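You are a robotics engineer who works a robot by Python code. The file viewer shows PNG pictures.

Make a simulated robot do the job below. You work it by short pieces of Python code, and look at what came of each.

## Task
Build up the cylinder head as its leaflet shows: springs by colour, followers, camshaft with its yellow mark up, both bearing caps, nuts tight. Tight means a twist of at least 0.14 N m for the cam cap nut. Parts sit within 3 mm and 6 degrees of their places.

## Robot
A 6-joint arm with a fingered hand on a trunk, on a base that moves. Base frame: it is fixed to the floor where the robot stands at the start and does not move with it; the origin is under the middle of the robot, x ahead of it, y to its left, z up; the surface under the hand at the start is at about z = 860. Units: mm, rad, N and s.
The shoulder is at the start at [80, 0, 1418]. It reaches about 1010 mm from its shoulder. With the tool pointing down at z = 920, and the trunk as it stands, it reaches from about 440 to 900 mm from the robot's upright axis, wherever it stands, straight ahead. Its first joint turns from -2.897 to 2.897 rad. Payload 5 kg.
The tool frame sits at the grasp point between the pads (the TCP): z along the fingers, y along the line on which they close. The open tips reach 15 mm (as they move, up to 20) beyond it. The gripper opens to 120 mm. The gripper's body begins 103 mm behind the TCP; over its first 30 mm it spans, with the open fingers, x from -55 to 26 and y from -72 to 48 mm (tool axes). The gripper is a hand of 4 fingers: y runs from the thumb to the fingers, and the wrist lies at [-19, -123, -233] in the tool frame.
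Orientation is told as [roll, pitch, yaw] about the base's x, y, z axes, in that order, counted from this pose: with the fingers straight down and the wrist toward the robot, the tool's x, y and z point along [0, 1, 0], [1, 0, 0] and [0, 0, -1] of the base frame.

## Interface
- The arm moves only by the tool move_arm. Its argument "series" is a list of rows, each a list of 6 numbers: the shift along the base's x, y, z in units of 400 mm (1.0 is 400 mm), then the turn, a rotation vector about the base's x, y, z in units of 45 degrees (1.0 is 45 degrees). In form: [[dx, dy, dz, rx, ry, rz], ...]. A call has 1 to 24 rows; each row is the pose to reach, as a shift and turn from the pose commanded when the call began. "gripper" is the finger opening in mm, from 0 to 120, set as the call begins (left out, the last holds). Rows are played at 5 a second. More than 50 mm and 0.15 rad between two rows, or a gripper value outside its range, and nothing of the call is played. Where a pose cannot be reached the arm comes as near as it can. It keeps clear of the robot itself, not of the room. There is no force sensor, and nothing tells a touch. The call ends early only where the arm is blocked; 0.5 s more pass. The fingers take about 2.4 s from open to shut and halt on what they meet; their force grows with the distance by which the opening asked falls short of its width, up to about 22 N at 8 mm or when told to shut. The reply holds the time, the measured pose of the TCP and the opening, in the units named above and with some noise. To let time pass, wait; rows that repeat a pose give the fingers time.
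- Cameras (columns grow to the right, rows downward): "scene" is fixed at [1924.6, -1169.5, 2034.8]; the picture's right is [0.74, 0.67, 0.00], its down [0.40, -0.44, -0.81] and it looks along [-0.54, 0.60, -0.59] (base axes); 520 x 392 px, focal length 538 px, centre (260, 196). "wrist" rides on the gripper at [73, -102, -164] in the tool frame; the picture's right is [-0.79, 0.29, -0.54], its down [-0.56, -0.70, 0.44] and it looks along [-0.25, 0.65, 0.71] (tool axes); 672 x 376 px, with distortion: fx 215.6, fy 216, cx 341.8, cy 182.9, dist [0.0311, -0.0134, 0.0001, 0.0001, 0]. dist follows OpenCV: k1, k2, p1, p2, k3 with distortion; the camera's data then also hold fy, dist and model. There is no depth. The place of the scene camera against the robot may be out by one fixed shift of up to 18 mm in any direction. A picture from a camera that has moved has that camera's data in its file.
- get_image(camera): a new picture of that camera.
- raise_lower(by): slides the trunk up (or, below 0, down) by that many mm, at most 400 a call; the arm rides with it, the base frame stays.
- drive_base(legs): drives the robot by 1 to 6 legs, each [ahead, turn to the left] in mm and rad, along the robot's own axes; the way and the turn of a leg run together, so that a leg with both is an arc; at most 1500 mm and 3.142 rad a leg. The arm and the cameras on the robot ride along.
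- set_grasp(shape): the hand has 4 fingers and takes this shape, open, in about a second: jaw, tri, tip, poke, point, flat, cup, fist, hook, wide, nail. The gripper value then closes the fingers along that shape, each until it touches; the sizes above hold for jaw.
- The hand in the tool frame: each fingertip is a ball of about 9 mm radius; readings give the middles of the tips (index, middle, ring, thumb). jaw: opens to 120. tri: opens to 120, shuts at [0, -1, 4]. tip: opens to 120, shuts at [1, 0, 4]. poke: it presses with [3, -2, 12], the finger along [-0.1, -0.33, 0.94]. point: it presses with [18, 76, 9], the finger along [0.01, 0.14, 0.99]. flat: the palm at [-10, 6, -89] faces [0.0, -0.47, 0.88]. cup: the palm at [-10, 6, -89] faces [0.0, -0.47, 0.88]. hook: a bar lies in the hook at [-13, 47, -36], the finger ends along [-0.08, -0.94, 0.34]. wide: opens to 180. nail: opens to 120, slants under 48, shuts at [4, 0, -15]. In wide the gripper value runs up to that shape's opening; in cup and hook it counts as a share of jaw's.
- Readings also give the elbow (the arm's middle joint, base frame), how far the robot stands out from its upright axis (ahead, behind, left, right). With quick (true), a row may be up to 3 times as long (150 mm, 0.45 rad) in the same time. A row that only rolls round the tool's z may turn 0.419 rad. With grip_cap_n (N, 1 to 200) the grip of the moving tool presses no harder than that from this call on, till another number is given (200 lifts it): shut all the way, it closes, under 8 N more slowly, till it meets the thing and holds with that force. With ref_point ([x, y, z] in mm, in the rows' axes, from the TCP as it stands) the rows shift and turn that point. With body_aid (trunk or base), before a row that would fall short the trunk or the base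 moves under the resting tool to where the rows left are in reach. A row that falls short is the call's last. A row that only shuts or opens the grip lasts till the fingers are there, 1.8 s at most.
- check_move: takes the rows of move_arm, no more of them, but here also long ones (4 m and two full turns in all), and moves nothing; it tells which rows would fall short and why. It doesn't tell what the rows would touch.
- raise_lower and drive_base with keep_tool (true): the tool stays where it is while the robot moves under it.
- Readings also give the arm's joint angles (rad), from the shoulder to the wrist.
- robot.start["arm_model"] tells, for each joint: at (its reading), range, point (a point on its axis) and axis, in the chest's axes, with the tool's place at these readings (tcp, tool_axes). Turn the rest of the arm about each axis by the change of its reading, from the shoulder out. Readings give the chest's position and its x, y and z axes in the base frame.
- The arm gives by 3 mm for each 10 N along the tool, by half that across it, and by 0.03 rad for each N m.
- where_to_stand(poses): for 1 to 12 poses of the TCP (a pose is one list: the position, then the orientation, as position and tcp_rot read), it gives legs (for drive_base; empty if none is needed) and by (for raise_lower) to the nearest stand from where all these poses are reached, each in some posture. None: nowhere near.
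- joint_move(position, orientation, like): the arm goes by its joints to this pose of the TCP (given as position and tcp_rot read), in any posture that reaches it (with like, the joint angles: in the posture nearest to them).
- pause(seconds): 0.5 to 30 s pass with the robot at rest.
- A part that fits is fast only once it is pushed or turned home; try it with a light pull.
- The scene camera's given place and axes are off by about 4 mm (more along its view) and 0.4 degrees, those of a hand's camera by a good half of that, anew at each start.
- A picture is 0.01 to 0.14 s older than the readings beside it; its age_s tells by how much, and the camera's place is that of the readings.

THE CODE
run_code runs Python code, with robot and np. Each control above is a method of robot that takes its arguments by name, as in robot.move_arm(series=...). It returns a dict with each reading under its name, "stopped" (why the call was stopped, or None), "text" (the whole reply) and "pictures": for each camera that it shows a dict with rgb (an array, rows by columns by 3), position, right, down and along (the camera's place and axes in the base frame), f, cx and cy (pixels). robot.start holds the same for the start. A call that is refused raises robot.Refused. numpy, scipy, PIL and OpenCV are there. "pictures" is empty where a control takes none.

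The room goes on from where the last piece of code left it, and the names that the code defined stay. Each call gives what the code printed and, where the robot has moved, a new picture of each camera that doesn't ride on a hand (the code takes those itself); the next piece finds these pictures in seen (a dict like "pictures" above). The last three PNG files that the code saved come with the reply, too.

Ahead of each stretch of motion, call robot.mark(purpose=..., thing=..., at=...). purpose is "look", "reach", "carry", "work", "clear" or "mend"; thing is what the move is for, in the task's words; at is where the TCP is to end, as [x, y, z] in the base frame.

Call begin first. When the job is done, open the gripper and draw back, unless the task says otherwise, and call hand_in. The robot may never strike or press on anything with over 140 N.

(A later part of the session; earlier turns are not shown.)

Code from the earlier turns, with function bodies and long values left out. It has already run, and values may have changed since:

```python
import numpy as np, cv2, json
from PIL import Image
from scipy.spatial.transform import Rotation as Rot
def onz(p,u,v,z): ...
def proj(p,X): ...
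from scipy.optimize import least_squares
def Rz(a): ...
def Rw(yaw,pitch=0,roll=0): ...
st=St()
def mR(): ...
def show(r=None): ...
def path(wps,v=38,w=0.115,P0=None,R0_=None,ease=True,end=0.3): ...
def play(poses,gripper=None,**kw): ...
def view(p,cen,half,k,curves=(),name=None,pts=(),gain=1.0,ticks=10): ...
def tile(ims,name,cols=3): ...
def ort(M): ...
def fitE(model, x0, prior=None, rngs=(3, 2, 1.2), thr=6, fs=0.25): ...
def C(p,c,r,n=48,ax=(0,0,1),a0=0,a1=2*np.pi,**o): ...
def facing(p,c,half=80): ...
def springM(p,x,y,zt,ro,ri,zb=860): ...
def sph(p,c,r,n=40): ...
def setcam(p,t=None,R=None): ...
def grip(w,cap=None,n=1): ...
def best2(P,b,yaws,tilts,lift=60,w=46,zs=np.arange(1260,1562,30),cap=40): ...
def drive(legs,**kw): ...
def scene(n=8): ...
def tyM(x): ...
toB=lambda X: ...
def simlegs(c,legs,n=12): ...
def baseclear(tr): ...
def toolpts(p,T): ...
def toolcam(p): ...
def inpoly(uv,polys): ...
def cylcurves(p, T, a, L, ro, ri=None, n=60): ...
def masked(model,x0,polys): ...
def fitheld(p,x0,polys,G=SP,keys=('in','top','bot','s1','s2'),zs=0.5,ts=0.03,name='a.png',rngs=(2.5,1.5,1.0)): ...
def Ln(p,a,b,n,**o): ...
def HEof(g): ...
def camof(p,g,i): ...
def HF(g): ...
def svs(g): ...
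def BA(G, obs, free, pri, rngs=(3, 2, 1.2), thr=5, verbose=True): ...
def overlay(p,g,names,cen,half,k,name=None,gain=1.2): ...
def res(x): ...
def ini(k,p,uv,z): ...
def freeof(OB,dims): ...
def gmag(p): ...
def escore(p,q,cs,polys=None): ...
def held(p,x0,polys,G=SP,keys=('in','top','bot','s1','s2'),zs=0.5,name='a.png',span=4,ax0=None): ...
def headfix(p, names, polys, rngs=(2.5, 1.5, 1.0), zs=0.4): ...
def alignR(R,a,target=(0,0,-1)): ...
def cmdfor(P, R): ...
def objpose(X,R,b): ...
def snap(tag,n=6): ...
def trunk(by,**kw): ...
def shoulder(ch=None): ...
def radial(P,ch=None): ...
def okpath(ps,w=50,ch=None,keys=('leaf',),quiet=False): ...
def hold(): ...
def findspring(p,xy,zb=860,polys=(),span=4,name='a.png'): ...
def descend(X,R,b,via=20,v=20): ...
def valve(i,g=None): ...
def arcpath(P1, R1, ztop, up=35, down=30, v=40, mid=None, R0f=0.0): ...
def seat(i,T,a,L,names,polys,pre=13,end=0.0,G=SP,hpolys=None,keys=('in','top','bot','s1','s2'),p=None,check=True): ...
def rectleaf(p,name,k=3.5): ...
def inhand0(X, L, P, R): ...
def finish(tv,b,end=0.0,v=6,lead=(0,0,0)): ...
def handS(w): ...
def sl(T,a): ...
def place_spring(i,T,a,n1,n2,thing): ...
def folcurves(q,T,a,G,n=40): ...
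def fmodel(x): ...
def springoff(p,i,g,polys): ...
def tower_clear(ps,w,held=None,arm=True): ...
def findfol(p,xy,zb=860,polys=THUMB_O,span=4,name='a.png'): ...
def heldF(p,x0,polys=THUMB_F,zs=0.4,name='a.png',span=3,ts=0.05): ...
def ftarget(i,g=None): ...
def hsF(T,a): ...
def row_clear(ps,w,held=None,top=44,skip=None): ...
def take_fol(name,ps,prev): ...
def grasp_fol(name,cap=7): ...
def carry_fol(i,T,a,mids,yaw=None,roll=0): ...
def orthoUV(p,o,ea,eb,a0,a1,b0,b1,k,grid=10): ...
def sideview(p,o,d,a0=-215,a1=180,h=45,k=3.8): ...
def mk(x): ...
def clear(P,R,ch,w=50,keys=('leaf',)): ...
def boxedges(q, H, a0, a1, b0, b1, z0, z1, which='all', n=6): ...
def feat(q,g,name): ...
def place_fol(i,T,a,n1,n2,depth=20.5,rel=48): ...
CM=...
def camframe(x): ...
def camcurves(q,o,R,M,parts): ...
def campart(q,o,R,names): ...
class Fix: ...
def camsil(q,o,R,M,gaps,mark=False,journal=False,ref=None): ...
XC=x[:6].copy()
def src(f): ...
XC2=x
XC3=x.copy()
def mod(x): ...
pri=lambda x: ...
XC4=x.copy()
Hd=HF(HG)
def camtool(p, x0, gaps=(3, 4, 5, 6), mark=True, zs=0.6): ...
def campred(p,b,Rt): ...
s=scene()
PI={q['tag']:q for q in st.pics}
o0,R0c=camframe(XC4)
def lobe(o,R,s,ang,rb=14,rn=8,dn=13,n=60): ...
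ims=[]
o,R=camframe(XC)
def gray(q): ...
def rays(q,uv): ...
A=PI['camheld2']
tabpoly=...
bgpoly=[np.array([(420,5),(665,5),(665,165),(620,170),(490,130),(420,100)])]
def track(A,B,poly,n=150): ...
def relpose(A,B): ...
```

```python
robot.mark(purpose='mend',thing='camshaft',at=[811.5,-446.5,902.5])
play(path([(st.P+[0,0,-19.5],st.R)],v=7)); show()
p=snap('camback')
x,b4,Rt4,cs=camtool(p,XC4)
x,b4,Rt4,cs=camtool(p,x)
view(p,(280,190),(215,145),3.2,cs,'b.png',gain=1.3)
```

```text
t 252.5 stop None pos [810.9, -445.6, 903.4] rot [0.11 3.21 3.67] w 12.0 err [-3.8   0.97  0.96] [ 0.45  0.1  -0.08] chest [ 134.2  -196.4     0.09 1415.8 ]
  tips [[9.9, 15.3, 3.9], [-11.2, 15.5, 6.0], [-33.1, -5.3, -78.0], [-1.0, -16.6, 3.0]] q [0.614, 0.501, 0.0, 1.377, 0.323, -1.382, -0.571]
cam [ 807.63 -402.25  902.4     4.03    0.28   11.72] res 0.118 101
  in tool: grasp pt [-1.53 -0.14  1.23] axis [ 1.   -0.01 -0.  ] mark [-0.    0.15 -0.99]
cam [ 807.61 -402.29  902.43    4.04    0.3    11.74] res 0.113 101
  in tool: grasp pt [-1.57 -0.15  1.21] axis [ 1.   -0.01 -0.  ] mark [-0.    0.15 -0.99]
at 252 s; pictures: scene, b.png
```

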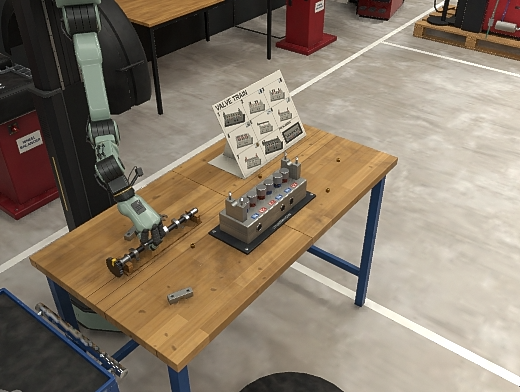

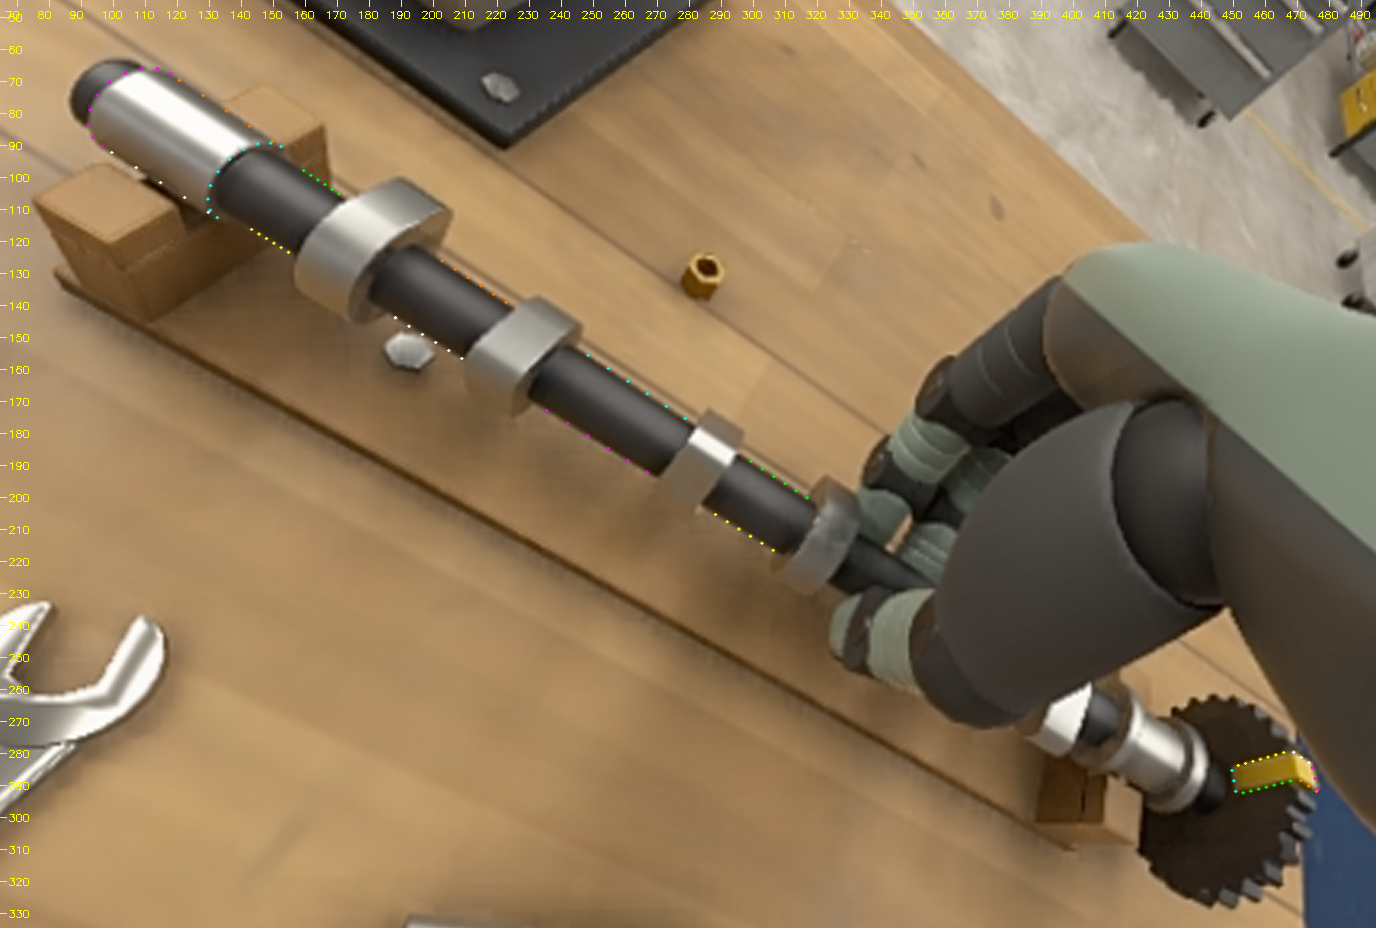

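```python
XC5=x.copy(); o,RC=camframe(XC5)
SG=-24.5; Xg=o+SG*RC[:,1]; GS=np.array([0.0,-0.3,1.0])
P1,R1=objpose(Xg,Rw(4.0,8),GS)
ps=path([(P1,R1)],v=10,w=0.04); print(okpath(ps,58))
grip(58); 
if st.last['gripper_width']<52: grip(58)
play(ps); show()
p=snap('campre2')
x,b5,Rt5,cs=camtool(p,XC5)
x,b5,Rt5,cs=camtool(p,x)
o,RC=camframe(x)
cs+=lobe(o,RC,-20,90)
view(p,(300,200),(215,145),3.2,cs,'b.png',gain=1.3)
view(p,(335,215),(50,45),10,lobe(o,RC,-20,90),'a.png',gain=1.6)
```

```text
rows 5 clear 133 q4min 1.35 q6min -1.43 maxdq 0.02
True
t 256.2 stop None pos [809.9, -427.8, 904.6] rot [-0.46  8.02  3.95] w 58.0 err [-3.67 -0.14  2.31] [-0.    0.09 -0.07] chest [ 134.3  -196.1     0.09 1415.7 ]
  tips [[11.2, 37.9, 5.2], [-11.3, 38.4, 4.2], [-32.6, -7.5, -65.5], [-0.4, -38.9, 3.1]] q [0.564, 0.527, 0.0, 1.36, 0.25, -1.445, -0.524]
cam [ 806.56 -402.52  903.1     3.98    0.19    9.45] res 0.148 103
  in tool: grasp pt [ 0.97 -1.35  1.78] axis [ 1.   -0.   -0.01] mark [-0.01  0.03 -1.  ]
cam [ 806.53 -402.62  903.17    4.      0.24    9.49] res 0.115 103
  in tool: grasp pt [ 0.86 -1.37  1.74] axis [ 1.   -0.   -0.01] mark [-0.01  0.03 -1.  ]
at 256 s; pictures: scene, b.png, a.png
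```

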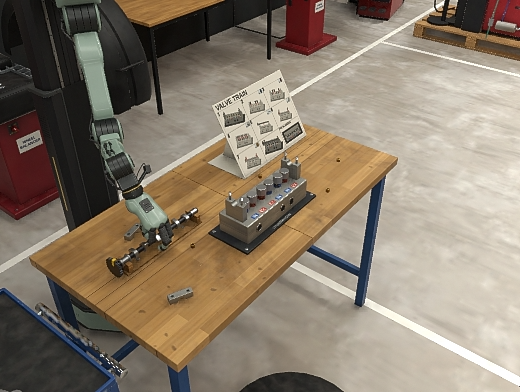

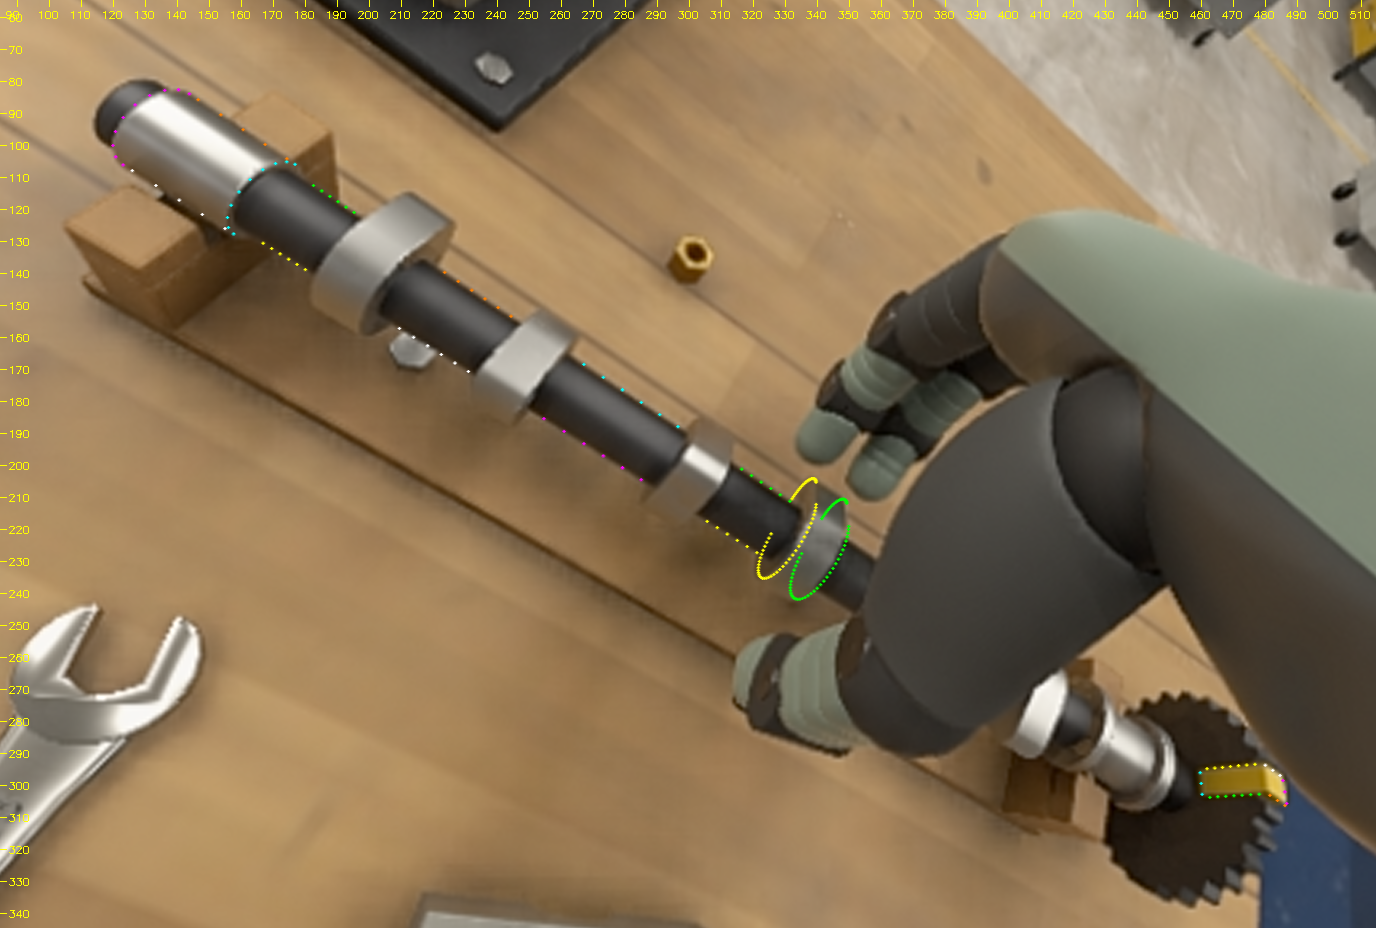

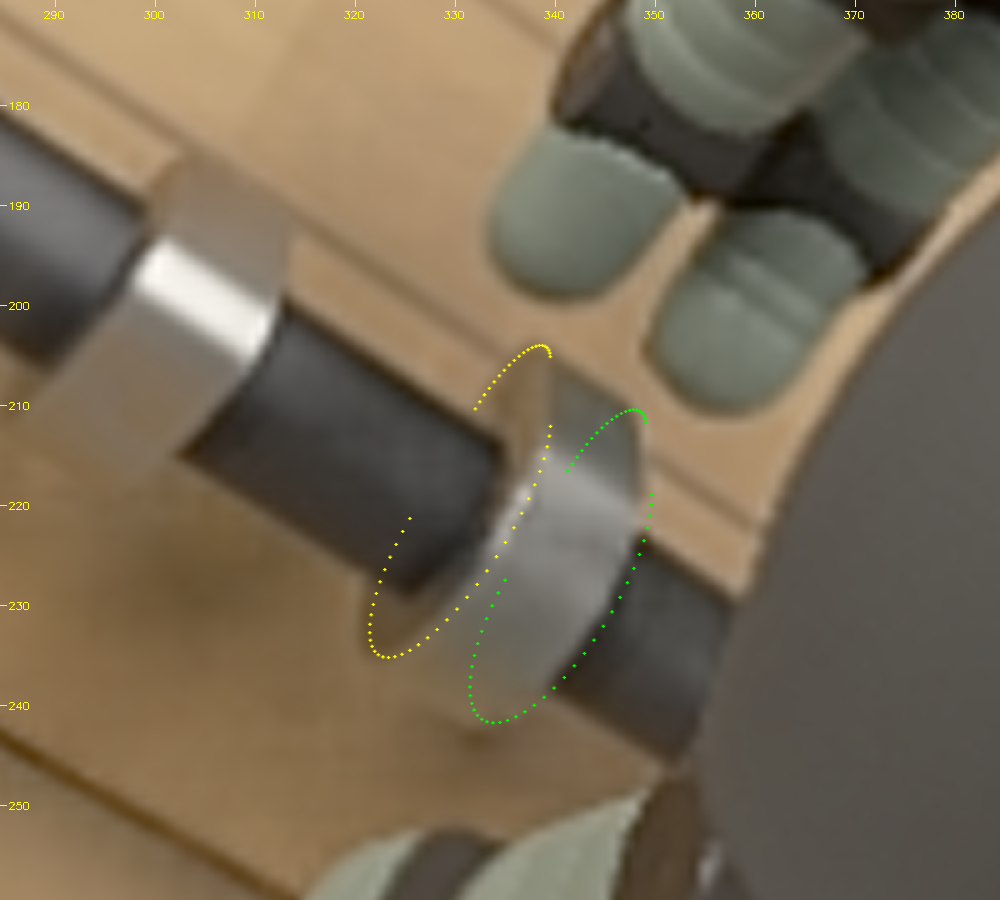

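```python
XC6=x.copy()
tgt=(st.P+mR()@[1.4,-0.6,1.0],st.R)
play([tgt]*8,gripper=0); show()
p=snap('camheld3')
x,b6,Rt6,cs=camtool(p,XC6)
x,b6,Rt6,cs=camtool(p,x)
o,RC=camframe(x)
view(p,(300,200),(215,145),3.2,cs,'b.png',gain=1.3)
view(p,(335,215),(50,45),10,lobe(o,RC,-20,90),'a.png',gain=1.6)
```

```text
t 258.3 stop None pos [811.4, -426.8, 902.4] rot [-0.46  8.14  3.95] w 24.4 err [-1.34 -0.47  1.03] [-0.01  0.21 -0.07] chest [ 134.   -196.6     0.09 1414.  ]
  tips [[11.0, 25.5, 5.1], [-10.9, 14.3, 5.5], [-32.6, -7.5, -65.5], [0.0, -23.2, 3.8]] q [0.562, 0.522, 0.0, 1.363, 0.25, -1.443, -0.524]
cam [ 808.52 -403.04  902.58    3.95    0.17    9.72] res 0.184 102
  in tool: grasp pt [-0.6  -1.24  0.07] axis [ 1.   -0.   -0.01] mark [-0.01  0.03 -1.  ]
cam [ 808.55 -402.98  902.52    3.94    0.15    9.69] res 0.182 102
  in tool: grasp pt [-0.54 -1.2   0.12] axis [ 1.   -0.   -0.01] mark [-0.01  0.03 -1.  ]
at 258 s; pictures: scene, b.png, a.png
```

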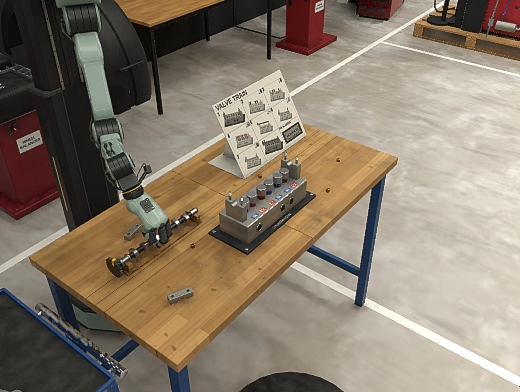

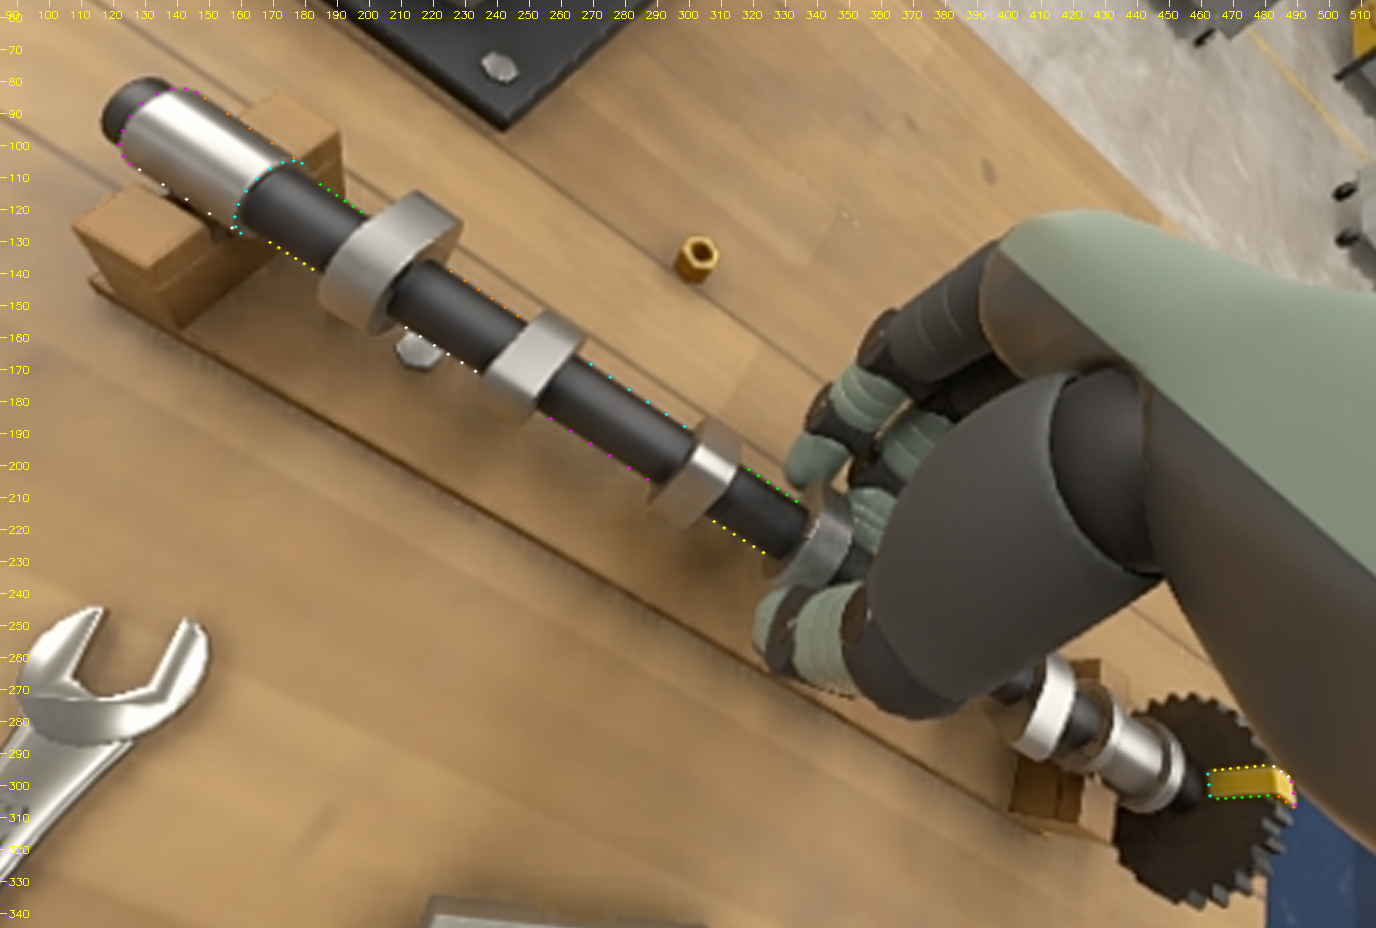

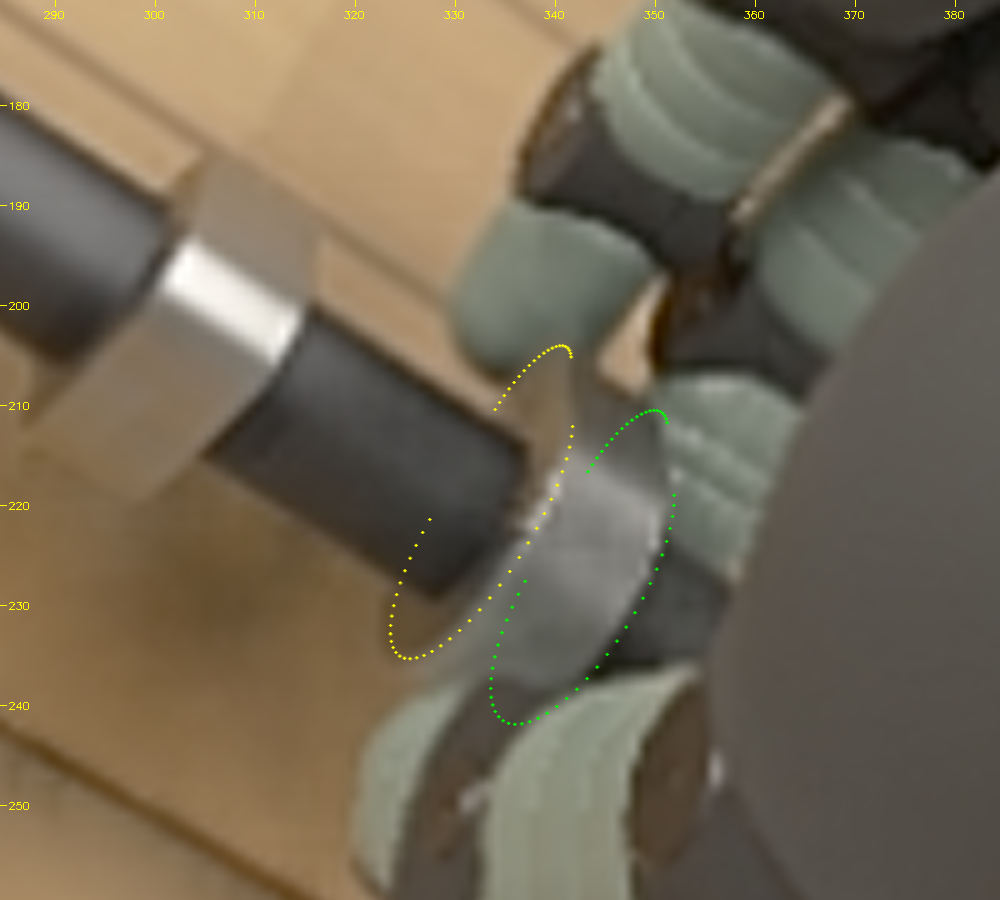

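```python
robot.mark(purpose='carry',thing='camshaft',at=[float(a) for a in Hd(-24.5,0,60)])
play(path([(st.P+[0,0,18],st.R)],v=5)); show()
p=snap('camlift3')
best=None
for tl in (0,-2,2,-4,4):
    x0=campred(p,b6,Rt6); x0[4]+=tl; x0[2]+=24.5*np.sin(np.radians(tl))
    o,R=camframe(x0); sc=np.mean(escore(p,p,[(c[1],c[2]) for c in camsil(p,o,R,CM,[3,4,5,6],journal=True)]))
    print(tl,round(sc,2))
    if best is None or sc>best[0]: best=(sc,x0)
x,b7,Rt7,cs=camtool(p,best[1])
x,b7,Rt7,cs=camtool(p,x)
view(p,(300,200),(215,145),3.2,cs,'b.png',gain=1.3)
```

```text
t 260.3 stop None pos [810.4, -425.1, 919.0] rot [-0.4   8.02  4.01] w 23.4 err [-2.34  1.23 -0.37] [ 0.05  0.1  -0.02] chest [ 135.8  -198.4     0.09 1415.4 ]
  tips [[11.0, 25.3, 5.5], [-11.5, 14.8, 3.4], [-32.8, -5.7, -77.4], [0.4, -21.5, 2.4]] q [0.562, 0.529, 0.0, 1.407, 0.25, -1.492, -0.511]
0 4.89
-2 4.5
2 4.38
-4 6.57
4 5.82
cam [ 806.21 -413.37  926.7     7.92    2.57    0.49] res 0.466 33
  in tool: grasp pt [-12.47  -2.59  -6.21] axis [ 1.   -0.07 -0.04] mark [-0.05 -0.13 -0.99]
cam [ 805.83 -417.9   930.65    9.36    4.65   -3.47] res 0.235 35
  in tool: grasp pt [-16.88  -3.11  -9.21] axis [ 0.99 -0.1  -0.07] mark [-0.09 -0.19 -0.98]
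at 260 s; pictures: scene, b.png
```

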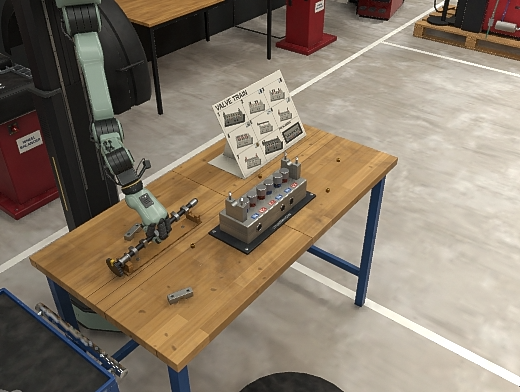

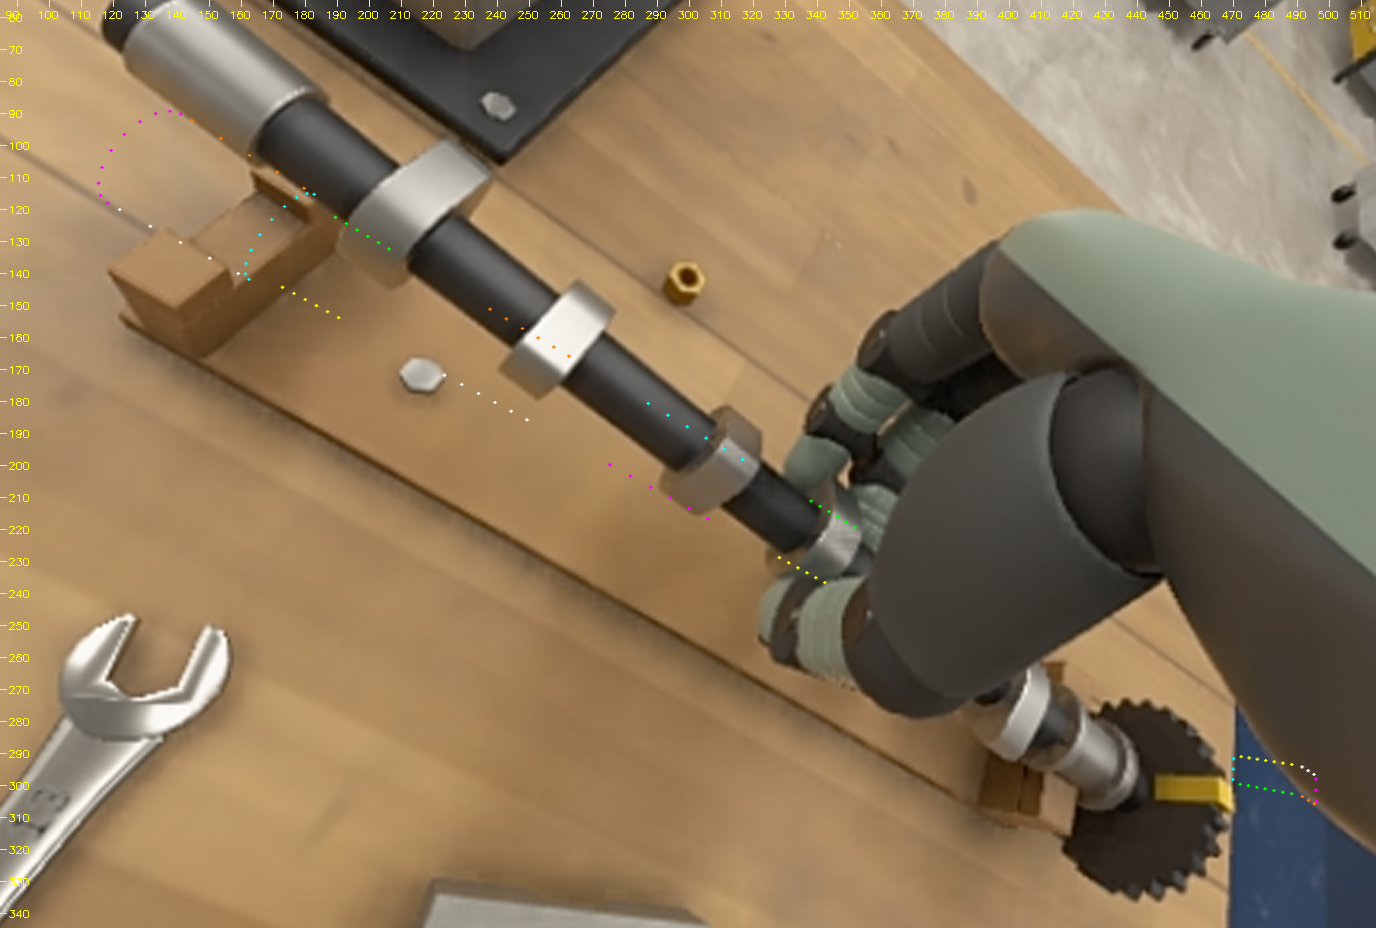

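```python
def camsearch(p,b,Rt,tls=np.arange(-12,12.1,1),yws=(-2,-1,0,1,2)):
    best=None
    for tl in tls:
      for yw in yws:
        x0=campred(p,b,Rt); g=p['P']+p['R']@b; x0[4]+=tl; x0[3]+=yw; o,R=camframe(x0); x0[:3]=g-SG*R[:,1]
        o,R=camframe(x0); sc=np.mean(escore(p,p,[(c[1],c[2]) for c in camsil(p,o,R,CM,[3,4,5,6],journal=True)]))
        if best is None or sc>best[0]: best=(sc,x0)
    return best[1]
x,b7,Rt7,cs=camtool(p,camsearch(p,b6,Rt6))
x,b7,Rt7,cs=camtool(p,x)
o,R=camframe(x); print([(s_,round((o+s_*R[:,1])[2],1)) for s_ in (-189,-140,-130,-120,138)])
view(p,(300,190),(215,155),3.2,cs,'b.png',gain=1.3)
s=scene(); view(s,o,(55,40),12,[],'a.png',gain=1.3)
```

```text
cam [ 809.71 -402.04  923.02    2.56    7.86    8.75] res 0.114 104
  in tool: grasp pt [-1.22  0.22 -0.7 ] axis [ 0.99  0.01 -0.15] mark [-0.15  0.01 -0.99]
cam [ 809.72 -402.06  923.03    2.57    7.87    8.71] res 0.111 104
  in tool: grasp pt [-1.24  0.23 -0.71] axis [ 0.99  0.01 -0.15] mark [-0.15  0.01 -0.99]
[(-189, np.float64(897.1)), (-140, np.float64(903.9)), (-130, np.float64(905.2)), (-120, np.float64(906.6)), (138, np.float64(941.9))]
at 260 s; pictures: b.png, a.png
```

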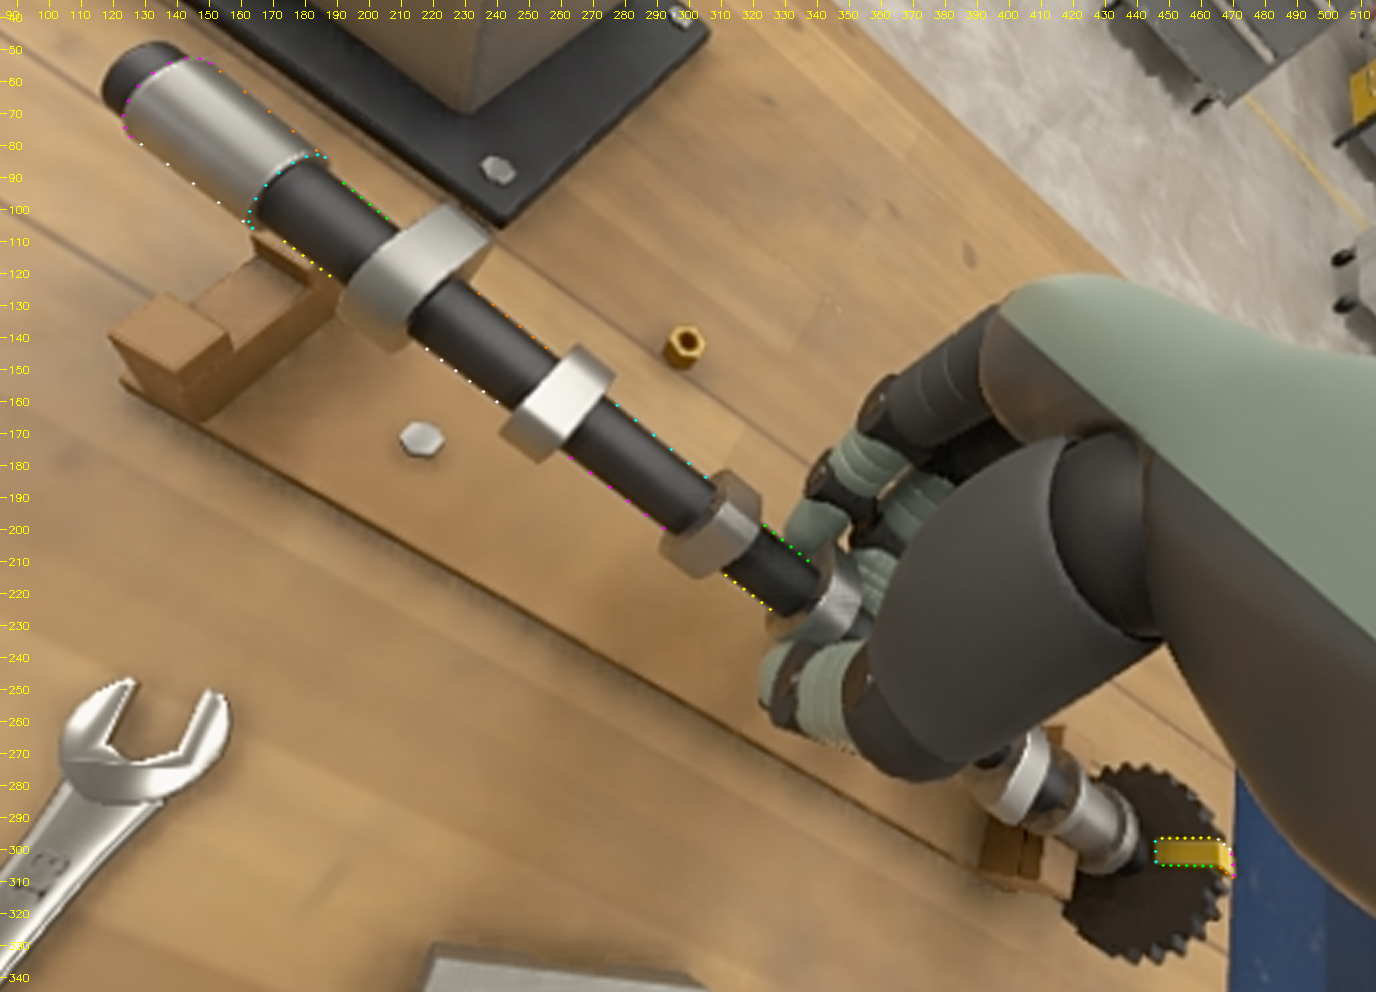

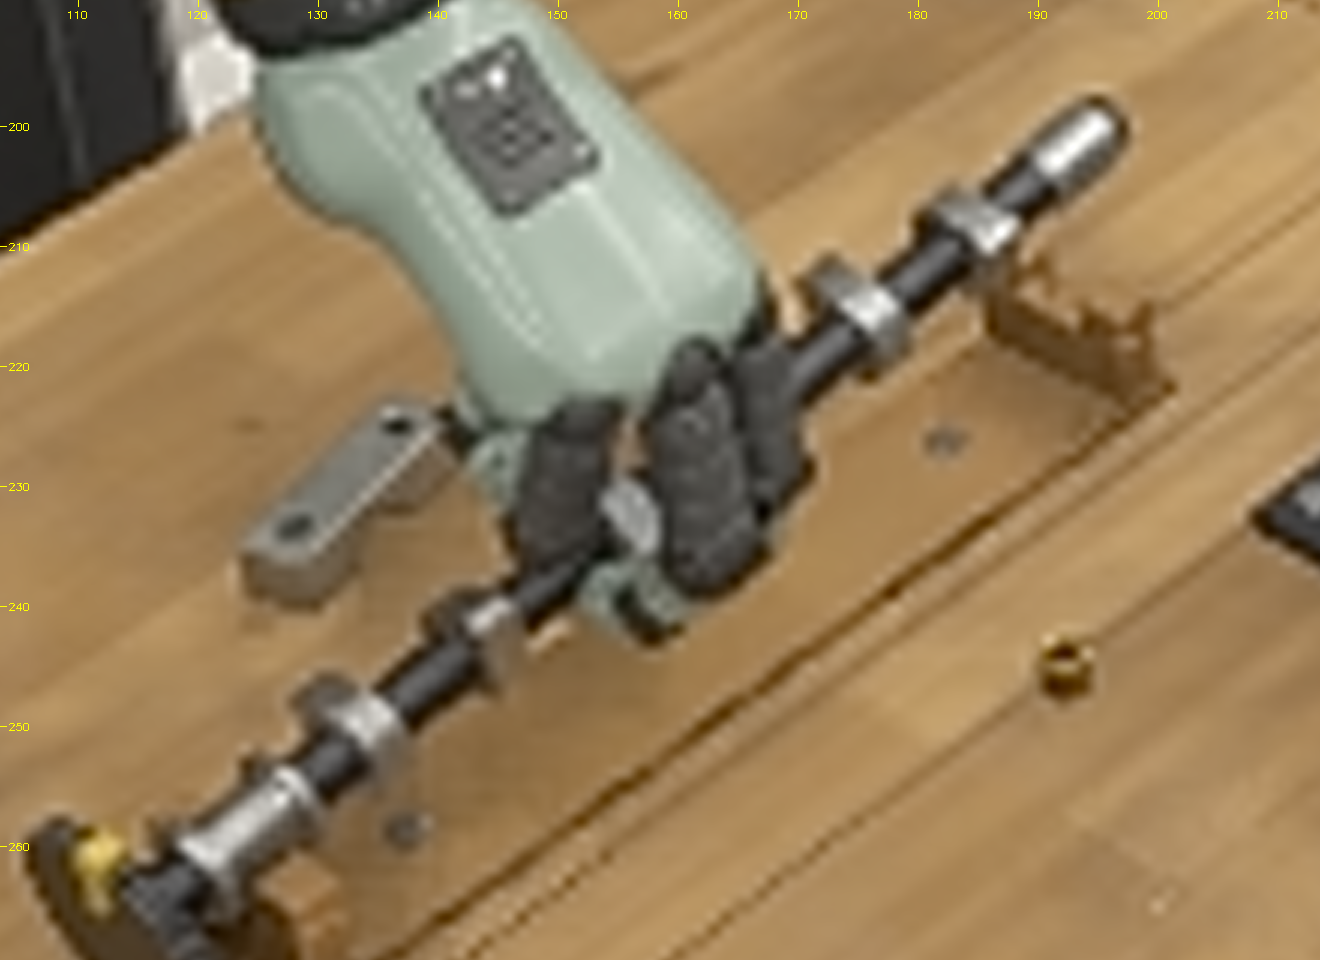

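```python
robot.mark(purpose='mend',thing='camshaft',at=[811.4,-426.8,902.4])
play(path([(st.P+[0,0,-18],st.R)],v=6)); show()
p=snap('camback2')
x,b4,Rt4,cs=camtool(p,camsearch(p,b6,Rt6,tls=(-2,-1,0,1,2,3)))
x,b4,Rt4,cs=camtool(p,x)
view(p,(300,200),(215,145),3.2,cs,'b.png',gain=1.3)
```

```text
t 261.8 stop None pos [810.7, -426.8, 904.5] rot [-0.57  8.02  3.95] w 23.8 err [-2.04 -0.47  3.13] [-0.12  0.09 -0.05] chest [ 134.5  -197.      0.09 1415.  ]
  tips [[11.0, 25.3, 5.5], [-11.8, 14.3, 4.0], [-32.6, -5.1, -77.7], [0.4, -21.5, 2.4]] q [0.56, 0.522, 0.0, 1.372, 0.248, -1.449, -0.52]
cam [ 809.87 -403.43  906.79    2.33    1.77    8.15] res 0.139 103
  in tool: grasp pt [-1.12 -0.12 -1.52] axis [ 1.    0.02 -0.04] mark [-0.04  0.   -1.  ]
cam [ 809.86 -403.45  906.81    2.34    1.77    8.18] res 0.142 103
  in tool: grasp pt [-1.14 -0.14 -1.53] axis [ 1.    0.02 -0.04] mark [-0.04  0.   -1.  ]
at 262 s; pictures: scene, b.png
```

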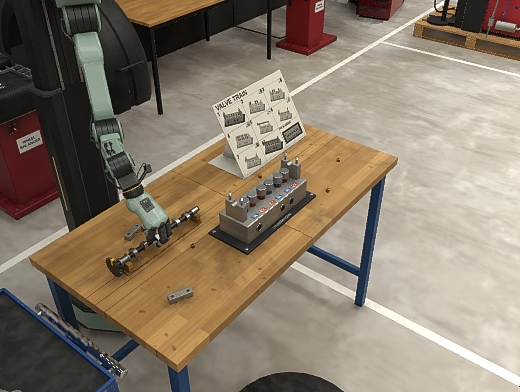

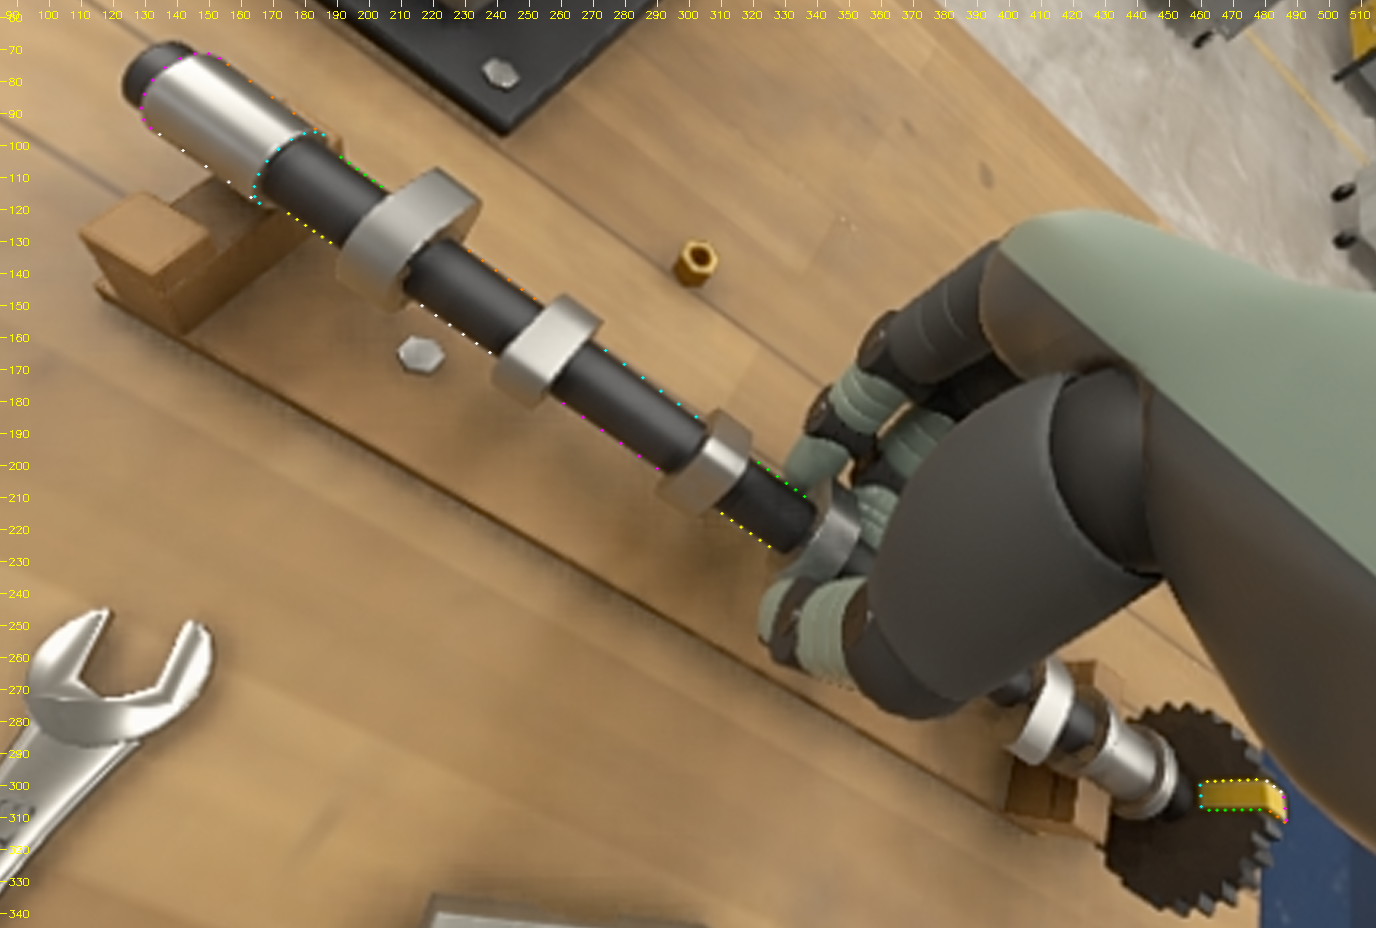

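```python
o,RC=camframe(np.r_[808.3,-403.2,902.2,3.95,0,8]); Xg=o+SG*RC[:,1]
Rn=Rz(np.radians(1.6))@mR(); P1,R1=objpose(Xg,Rn,b4); print(P1-st.P)
mid=np.r_[P1[:2],st.P[2]]
play([(mid,R1),((mid+P1)/2,R1),(P1,R1)]); show()
p=snap('camback3')
x,b4,Rt4,cs=camtool(p,camsearch(p,b4,Rt4,tls=(-3,-2,-1,0,1)))
x,b4,Rt4,cs=camtool(p,x)
view(p,(300,200),(215,145),3.2,cs,'b.png',gain=1.3)
```

```text
[-0.9   0.27 -3.85]
t 262.8 stop None pos [809.3, -425.0, 900.2] rot [-0.63  8.14  5.67] w 23.5 err [-2.54  1.05  2.68] [-0.18  0.19  0.08] chest [ 134.6  -196.9     0.09 1415.  ]
  tips [[11.0, 25.3, 5.5], [-12.9, 14.5, 4.4], [-32.6, -5.1, -77.7], [0.3, -21.9, 2.9]] q [0.565, 0.52, 0.0, 1.361, 0.26, -1.447, -0.553]
cam [ 807.72 -401.81  902.04    3.97    0.17    7.6 ] res 0.118 101
  in tool: grasp pt [-1.28 -0.26 -1.74] axis [ 1.    0.03 -0.02] mark [-0.02 -0.01 -1.  ]
cam [ 807.73 -401.82  902.06    3.98    0.18    7.49] res 0.106 101
  in tool: grasp pt [-1.29 -0.25 -1.75] axis [ 1.    0.03 -0.02] mark [-0.02 -0.01 -1.  ]
at 263 s; pictures: scene, b.png
```

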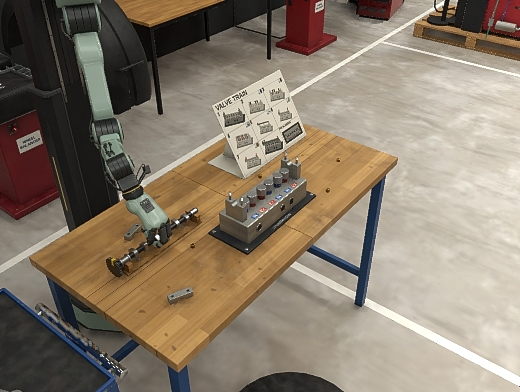

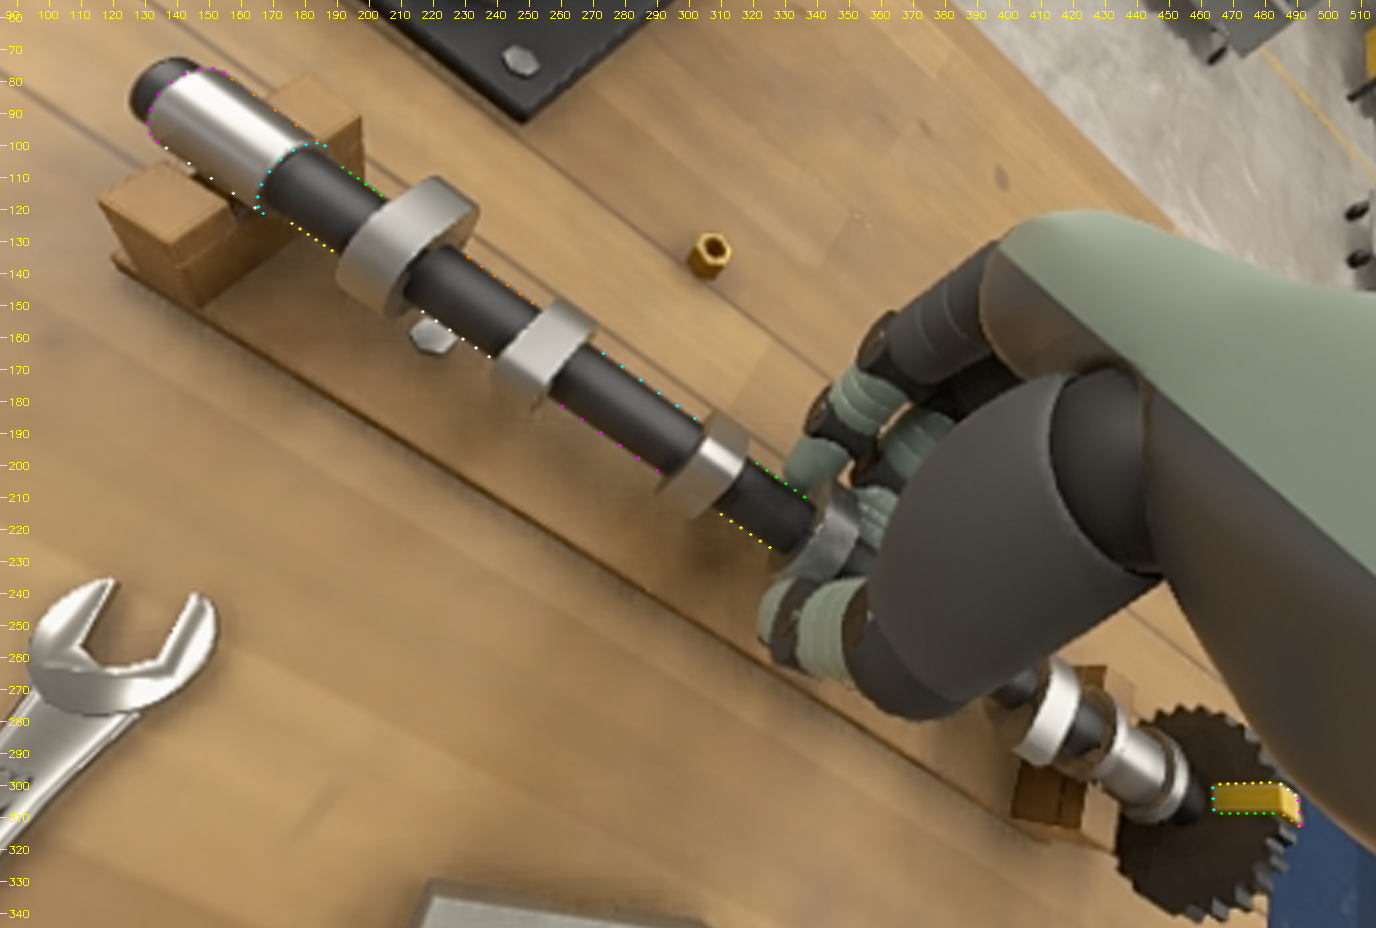

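```python
XC7=x.copy(); o,RC=camframe(XC7)
SG=-35.0; Xg=o+SG*RC[:,1]; GS=np.array([0.0,-1.5,0.5])
P1,R1=objpose(Xg,Rw(4.0,6),GS); P1[2]+=1.5   # the arm gives back some of its offset once it is unloaded
ps=path([(P1,R1)],v=6,w=0.03); print(okpath(ps,58),P1-st.P)
grip(54)
play(ps); show()
p=snap('campre3')
x,b5,Rt5,cs=camtool(p,XC7)
x,b5,Rt5,cs=camtool(p,x)
o,RC=camframe(x)
view(p,(300,200),(215,145),3.2,cs,'b.png',gain=1.3)
view(p,(335,215),(50,45),10,lobe(o,RC,-20,90),'a.png',gain=1.6)
```

```text
rows 5 clear 135 q4min 1.34 q6min -1.43 maxdq 0.01
True [  2.4  -11.63   3.59]
t 266.2 stop None pos [810.7, -437.2, 902.3] rot [0.57 5.9  4.24] w 55.1 err [-3.54  0.48  1.18] [0.39 0.14 0.26] chest [ 134.2  -196.8     0.09 1414.9 ]
  tips [[10.7, 35.8, 5.1], [-12.5, 35.6, 3.9], [-32.4, -7.4, -64.8], [-0.3, -36.9, 3.8]] q [0.593, 0.52, 0.0, 1.356, 0.297, -1.419, -0.552]
cam [ 807.45 -402.51  901.88    3.87    0.15    8.1 ] res 0.151 104
  in tool: grasp pt [-0.17 -0.85  0.6 ] axis [1.   0.01 0.01] mark [ 0.01  0.04 -1.  ]
cam [ 807.46 -402.55  901.88    3.88    0.17    8.05] res 0.14 104
  in tool: grasp pt [-0.21 -0.84  0.6 ] axis [1.   0.01 0.01] mark [ 0.01  0.04 -1.  ]
at 266 s; pictures: scene, b.png, a.png
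```

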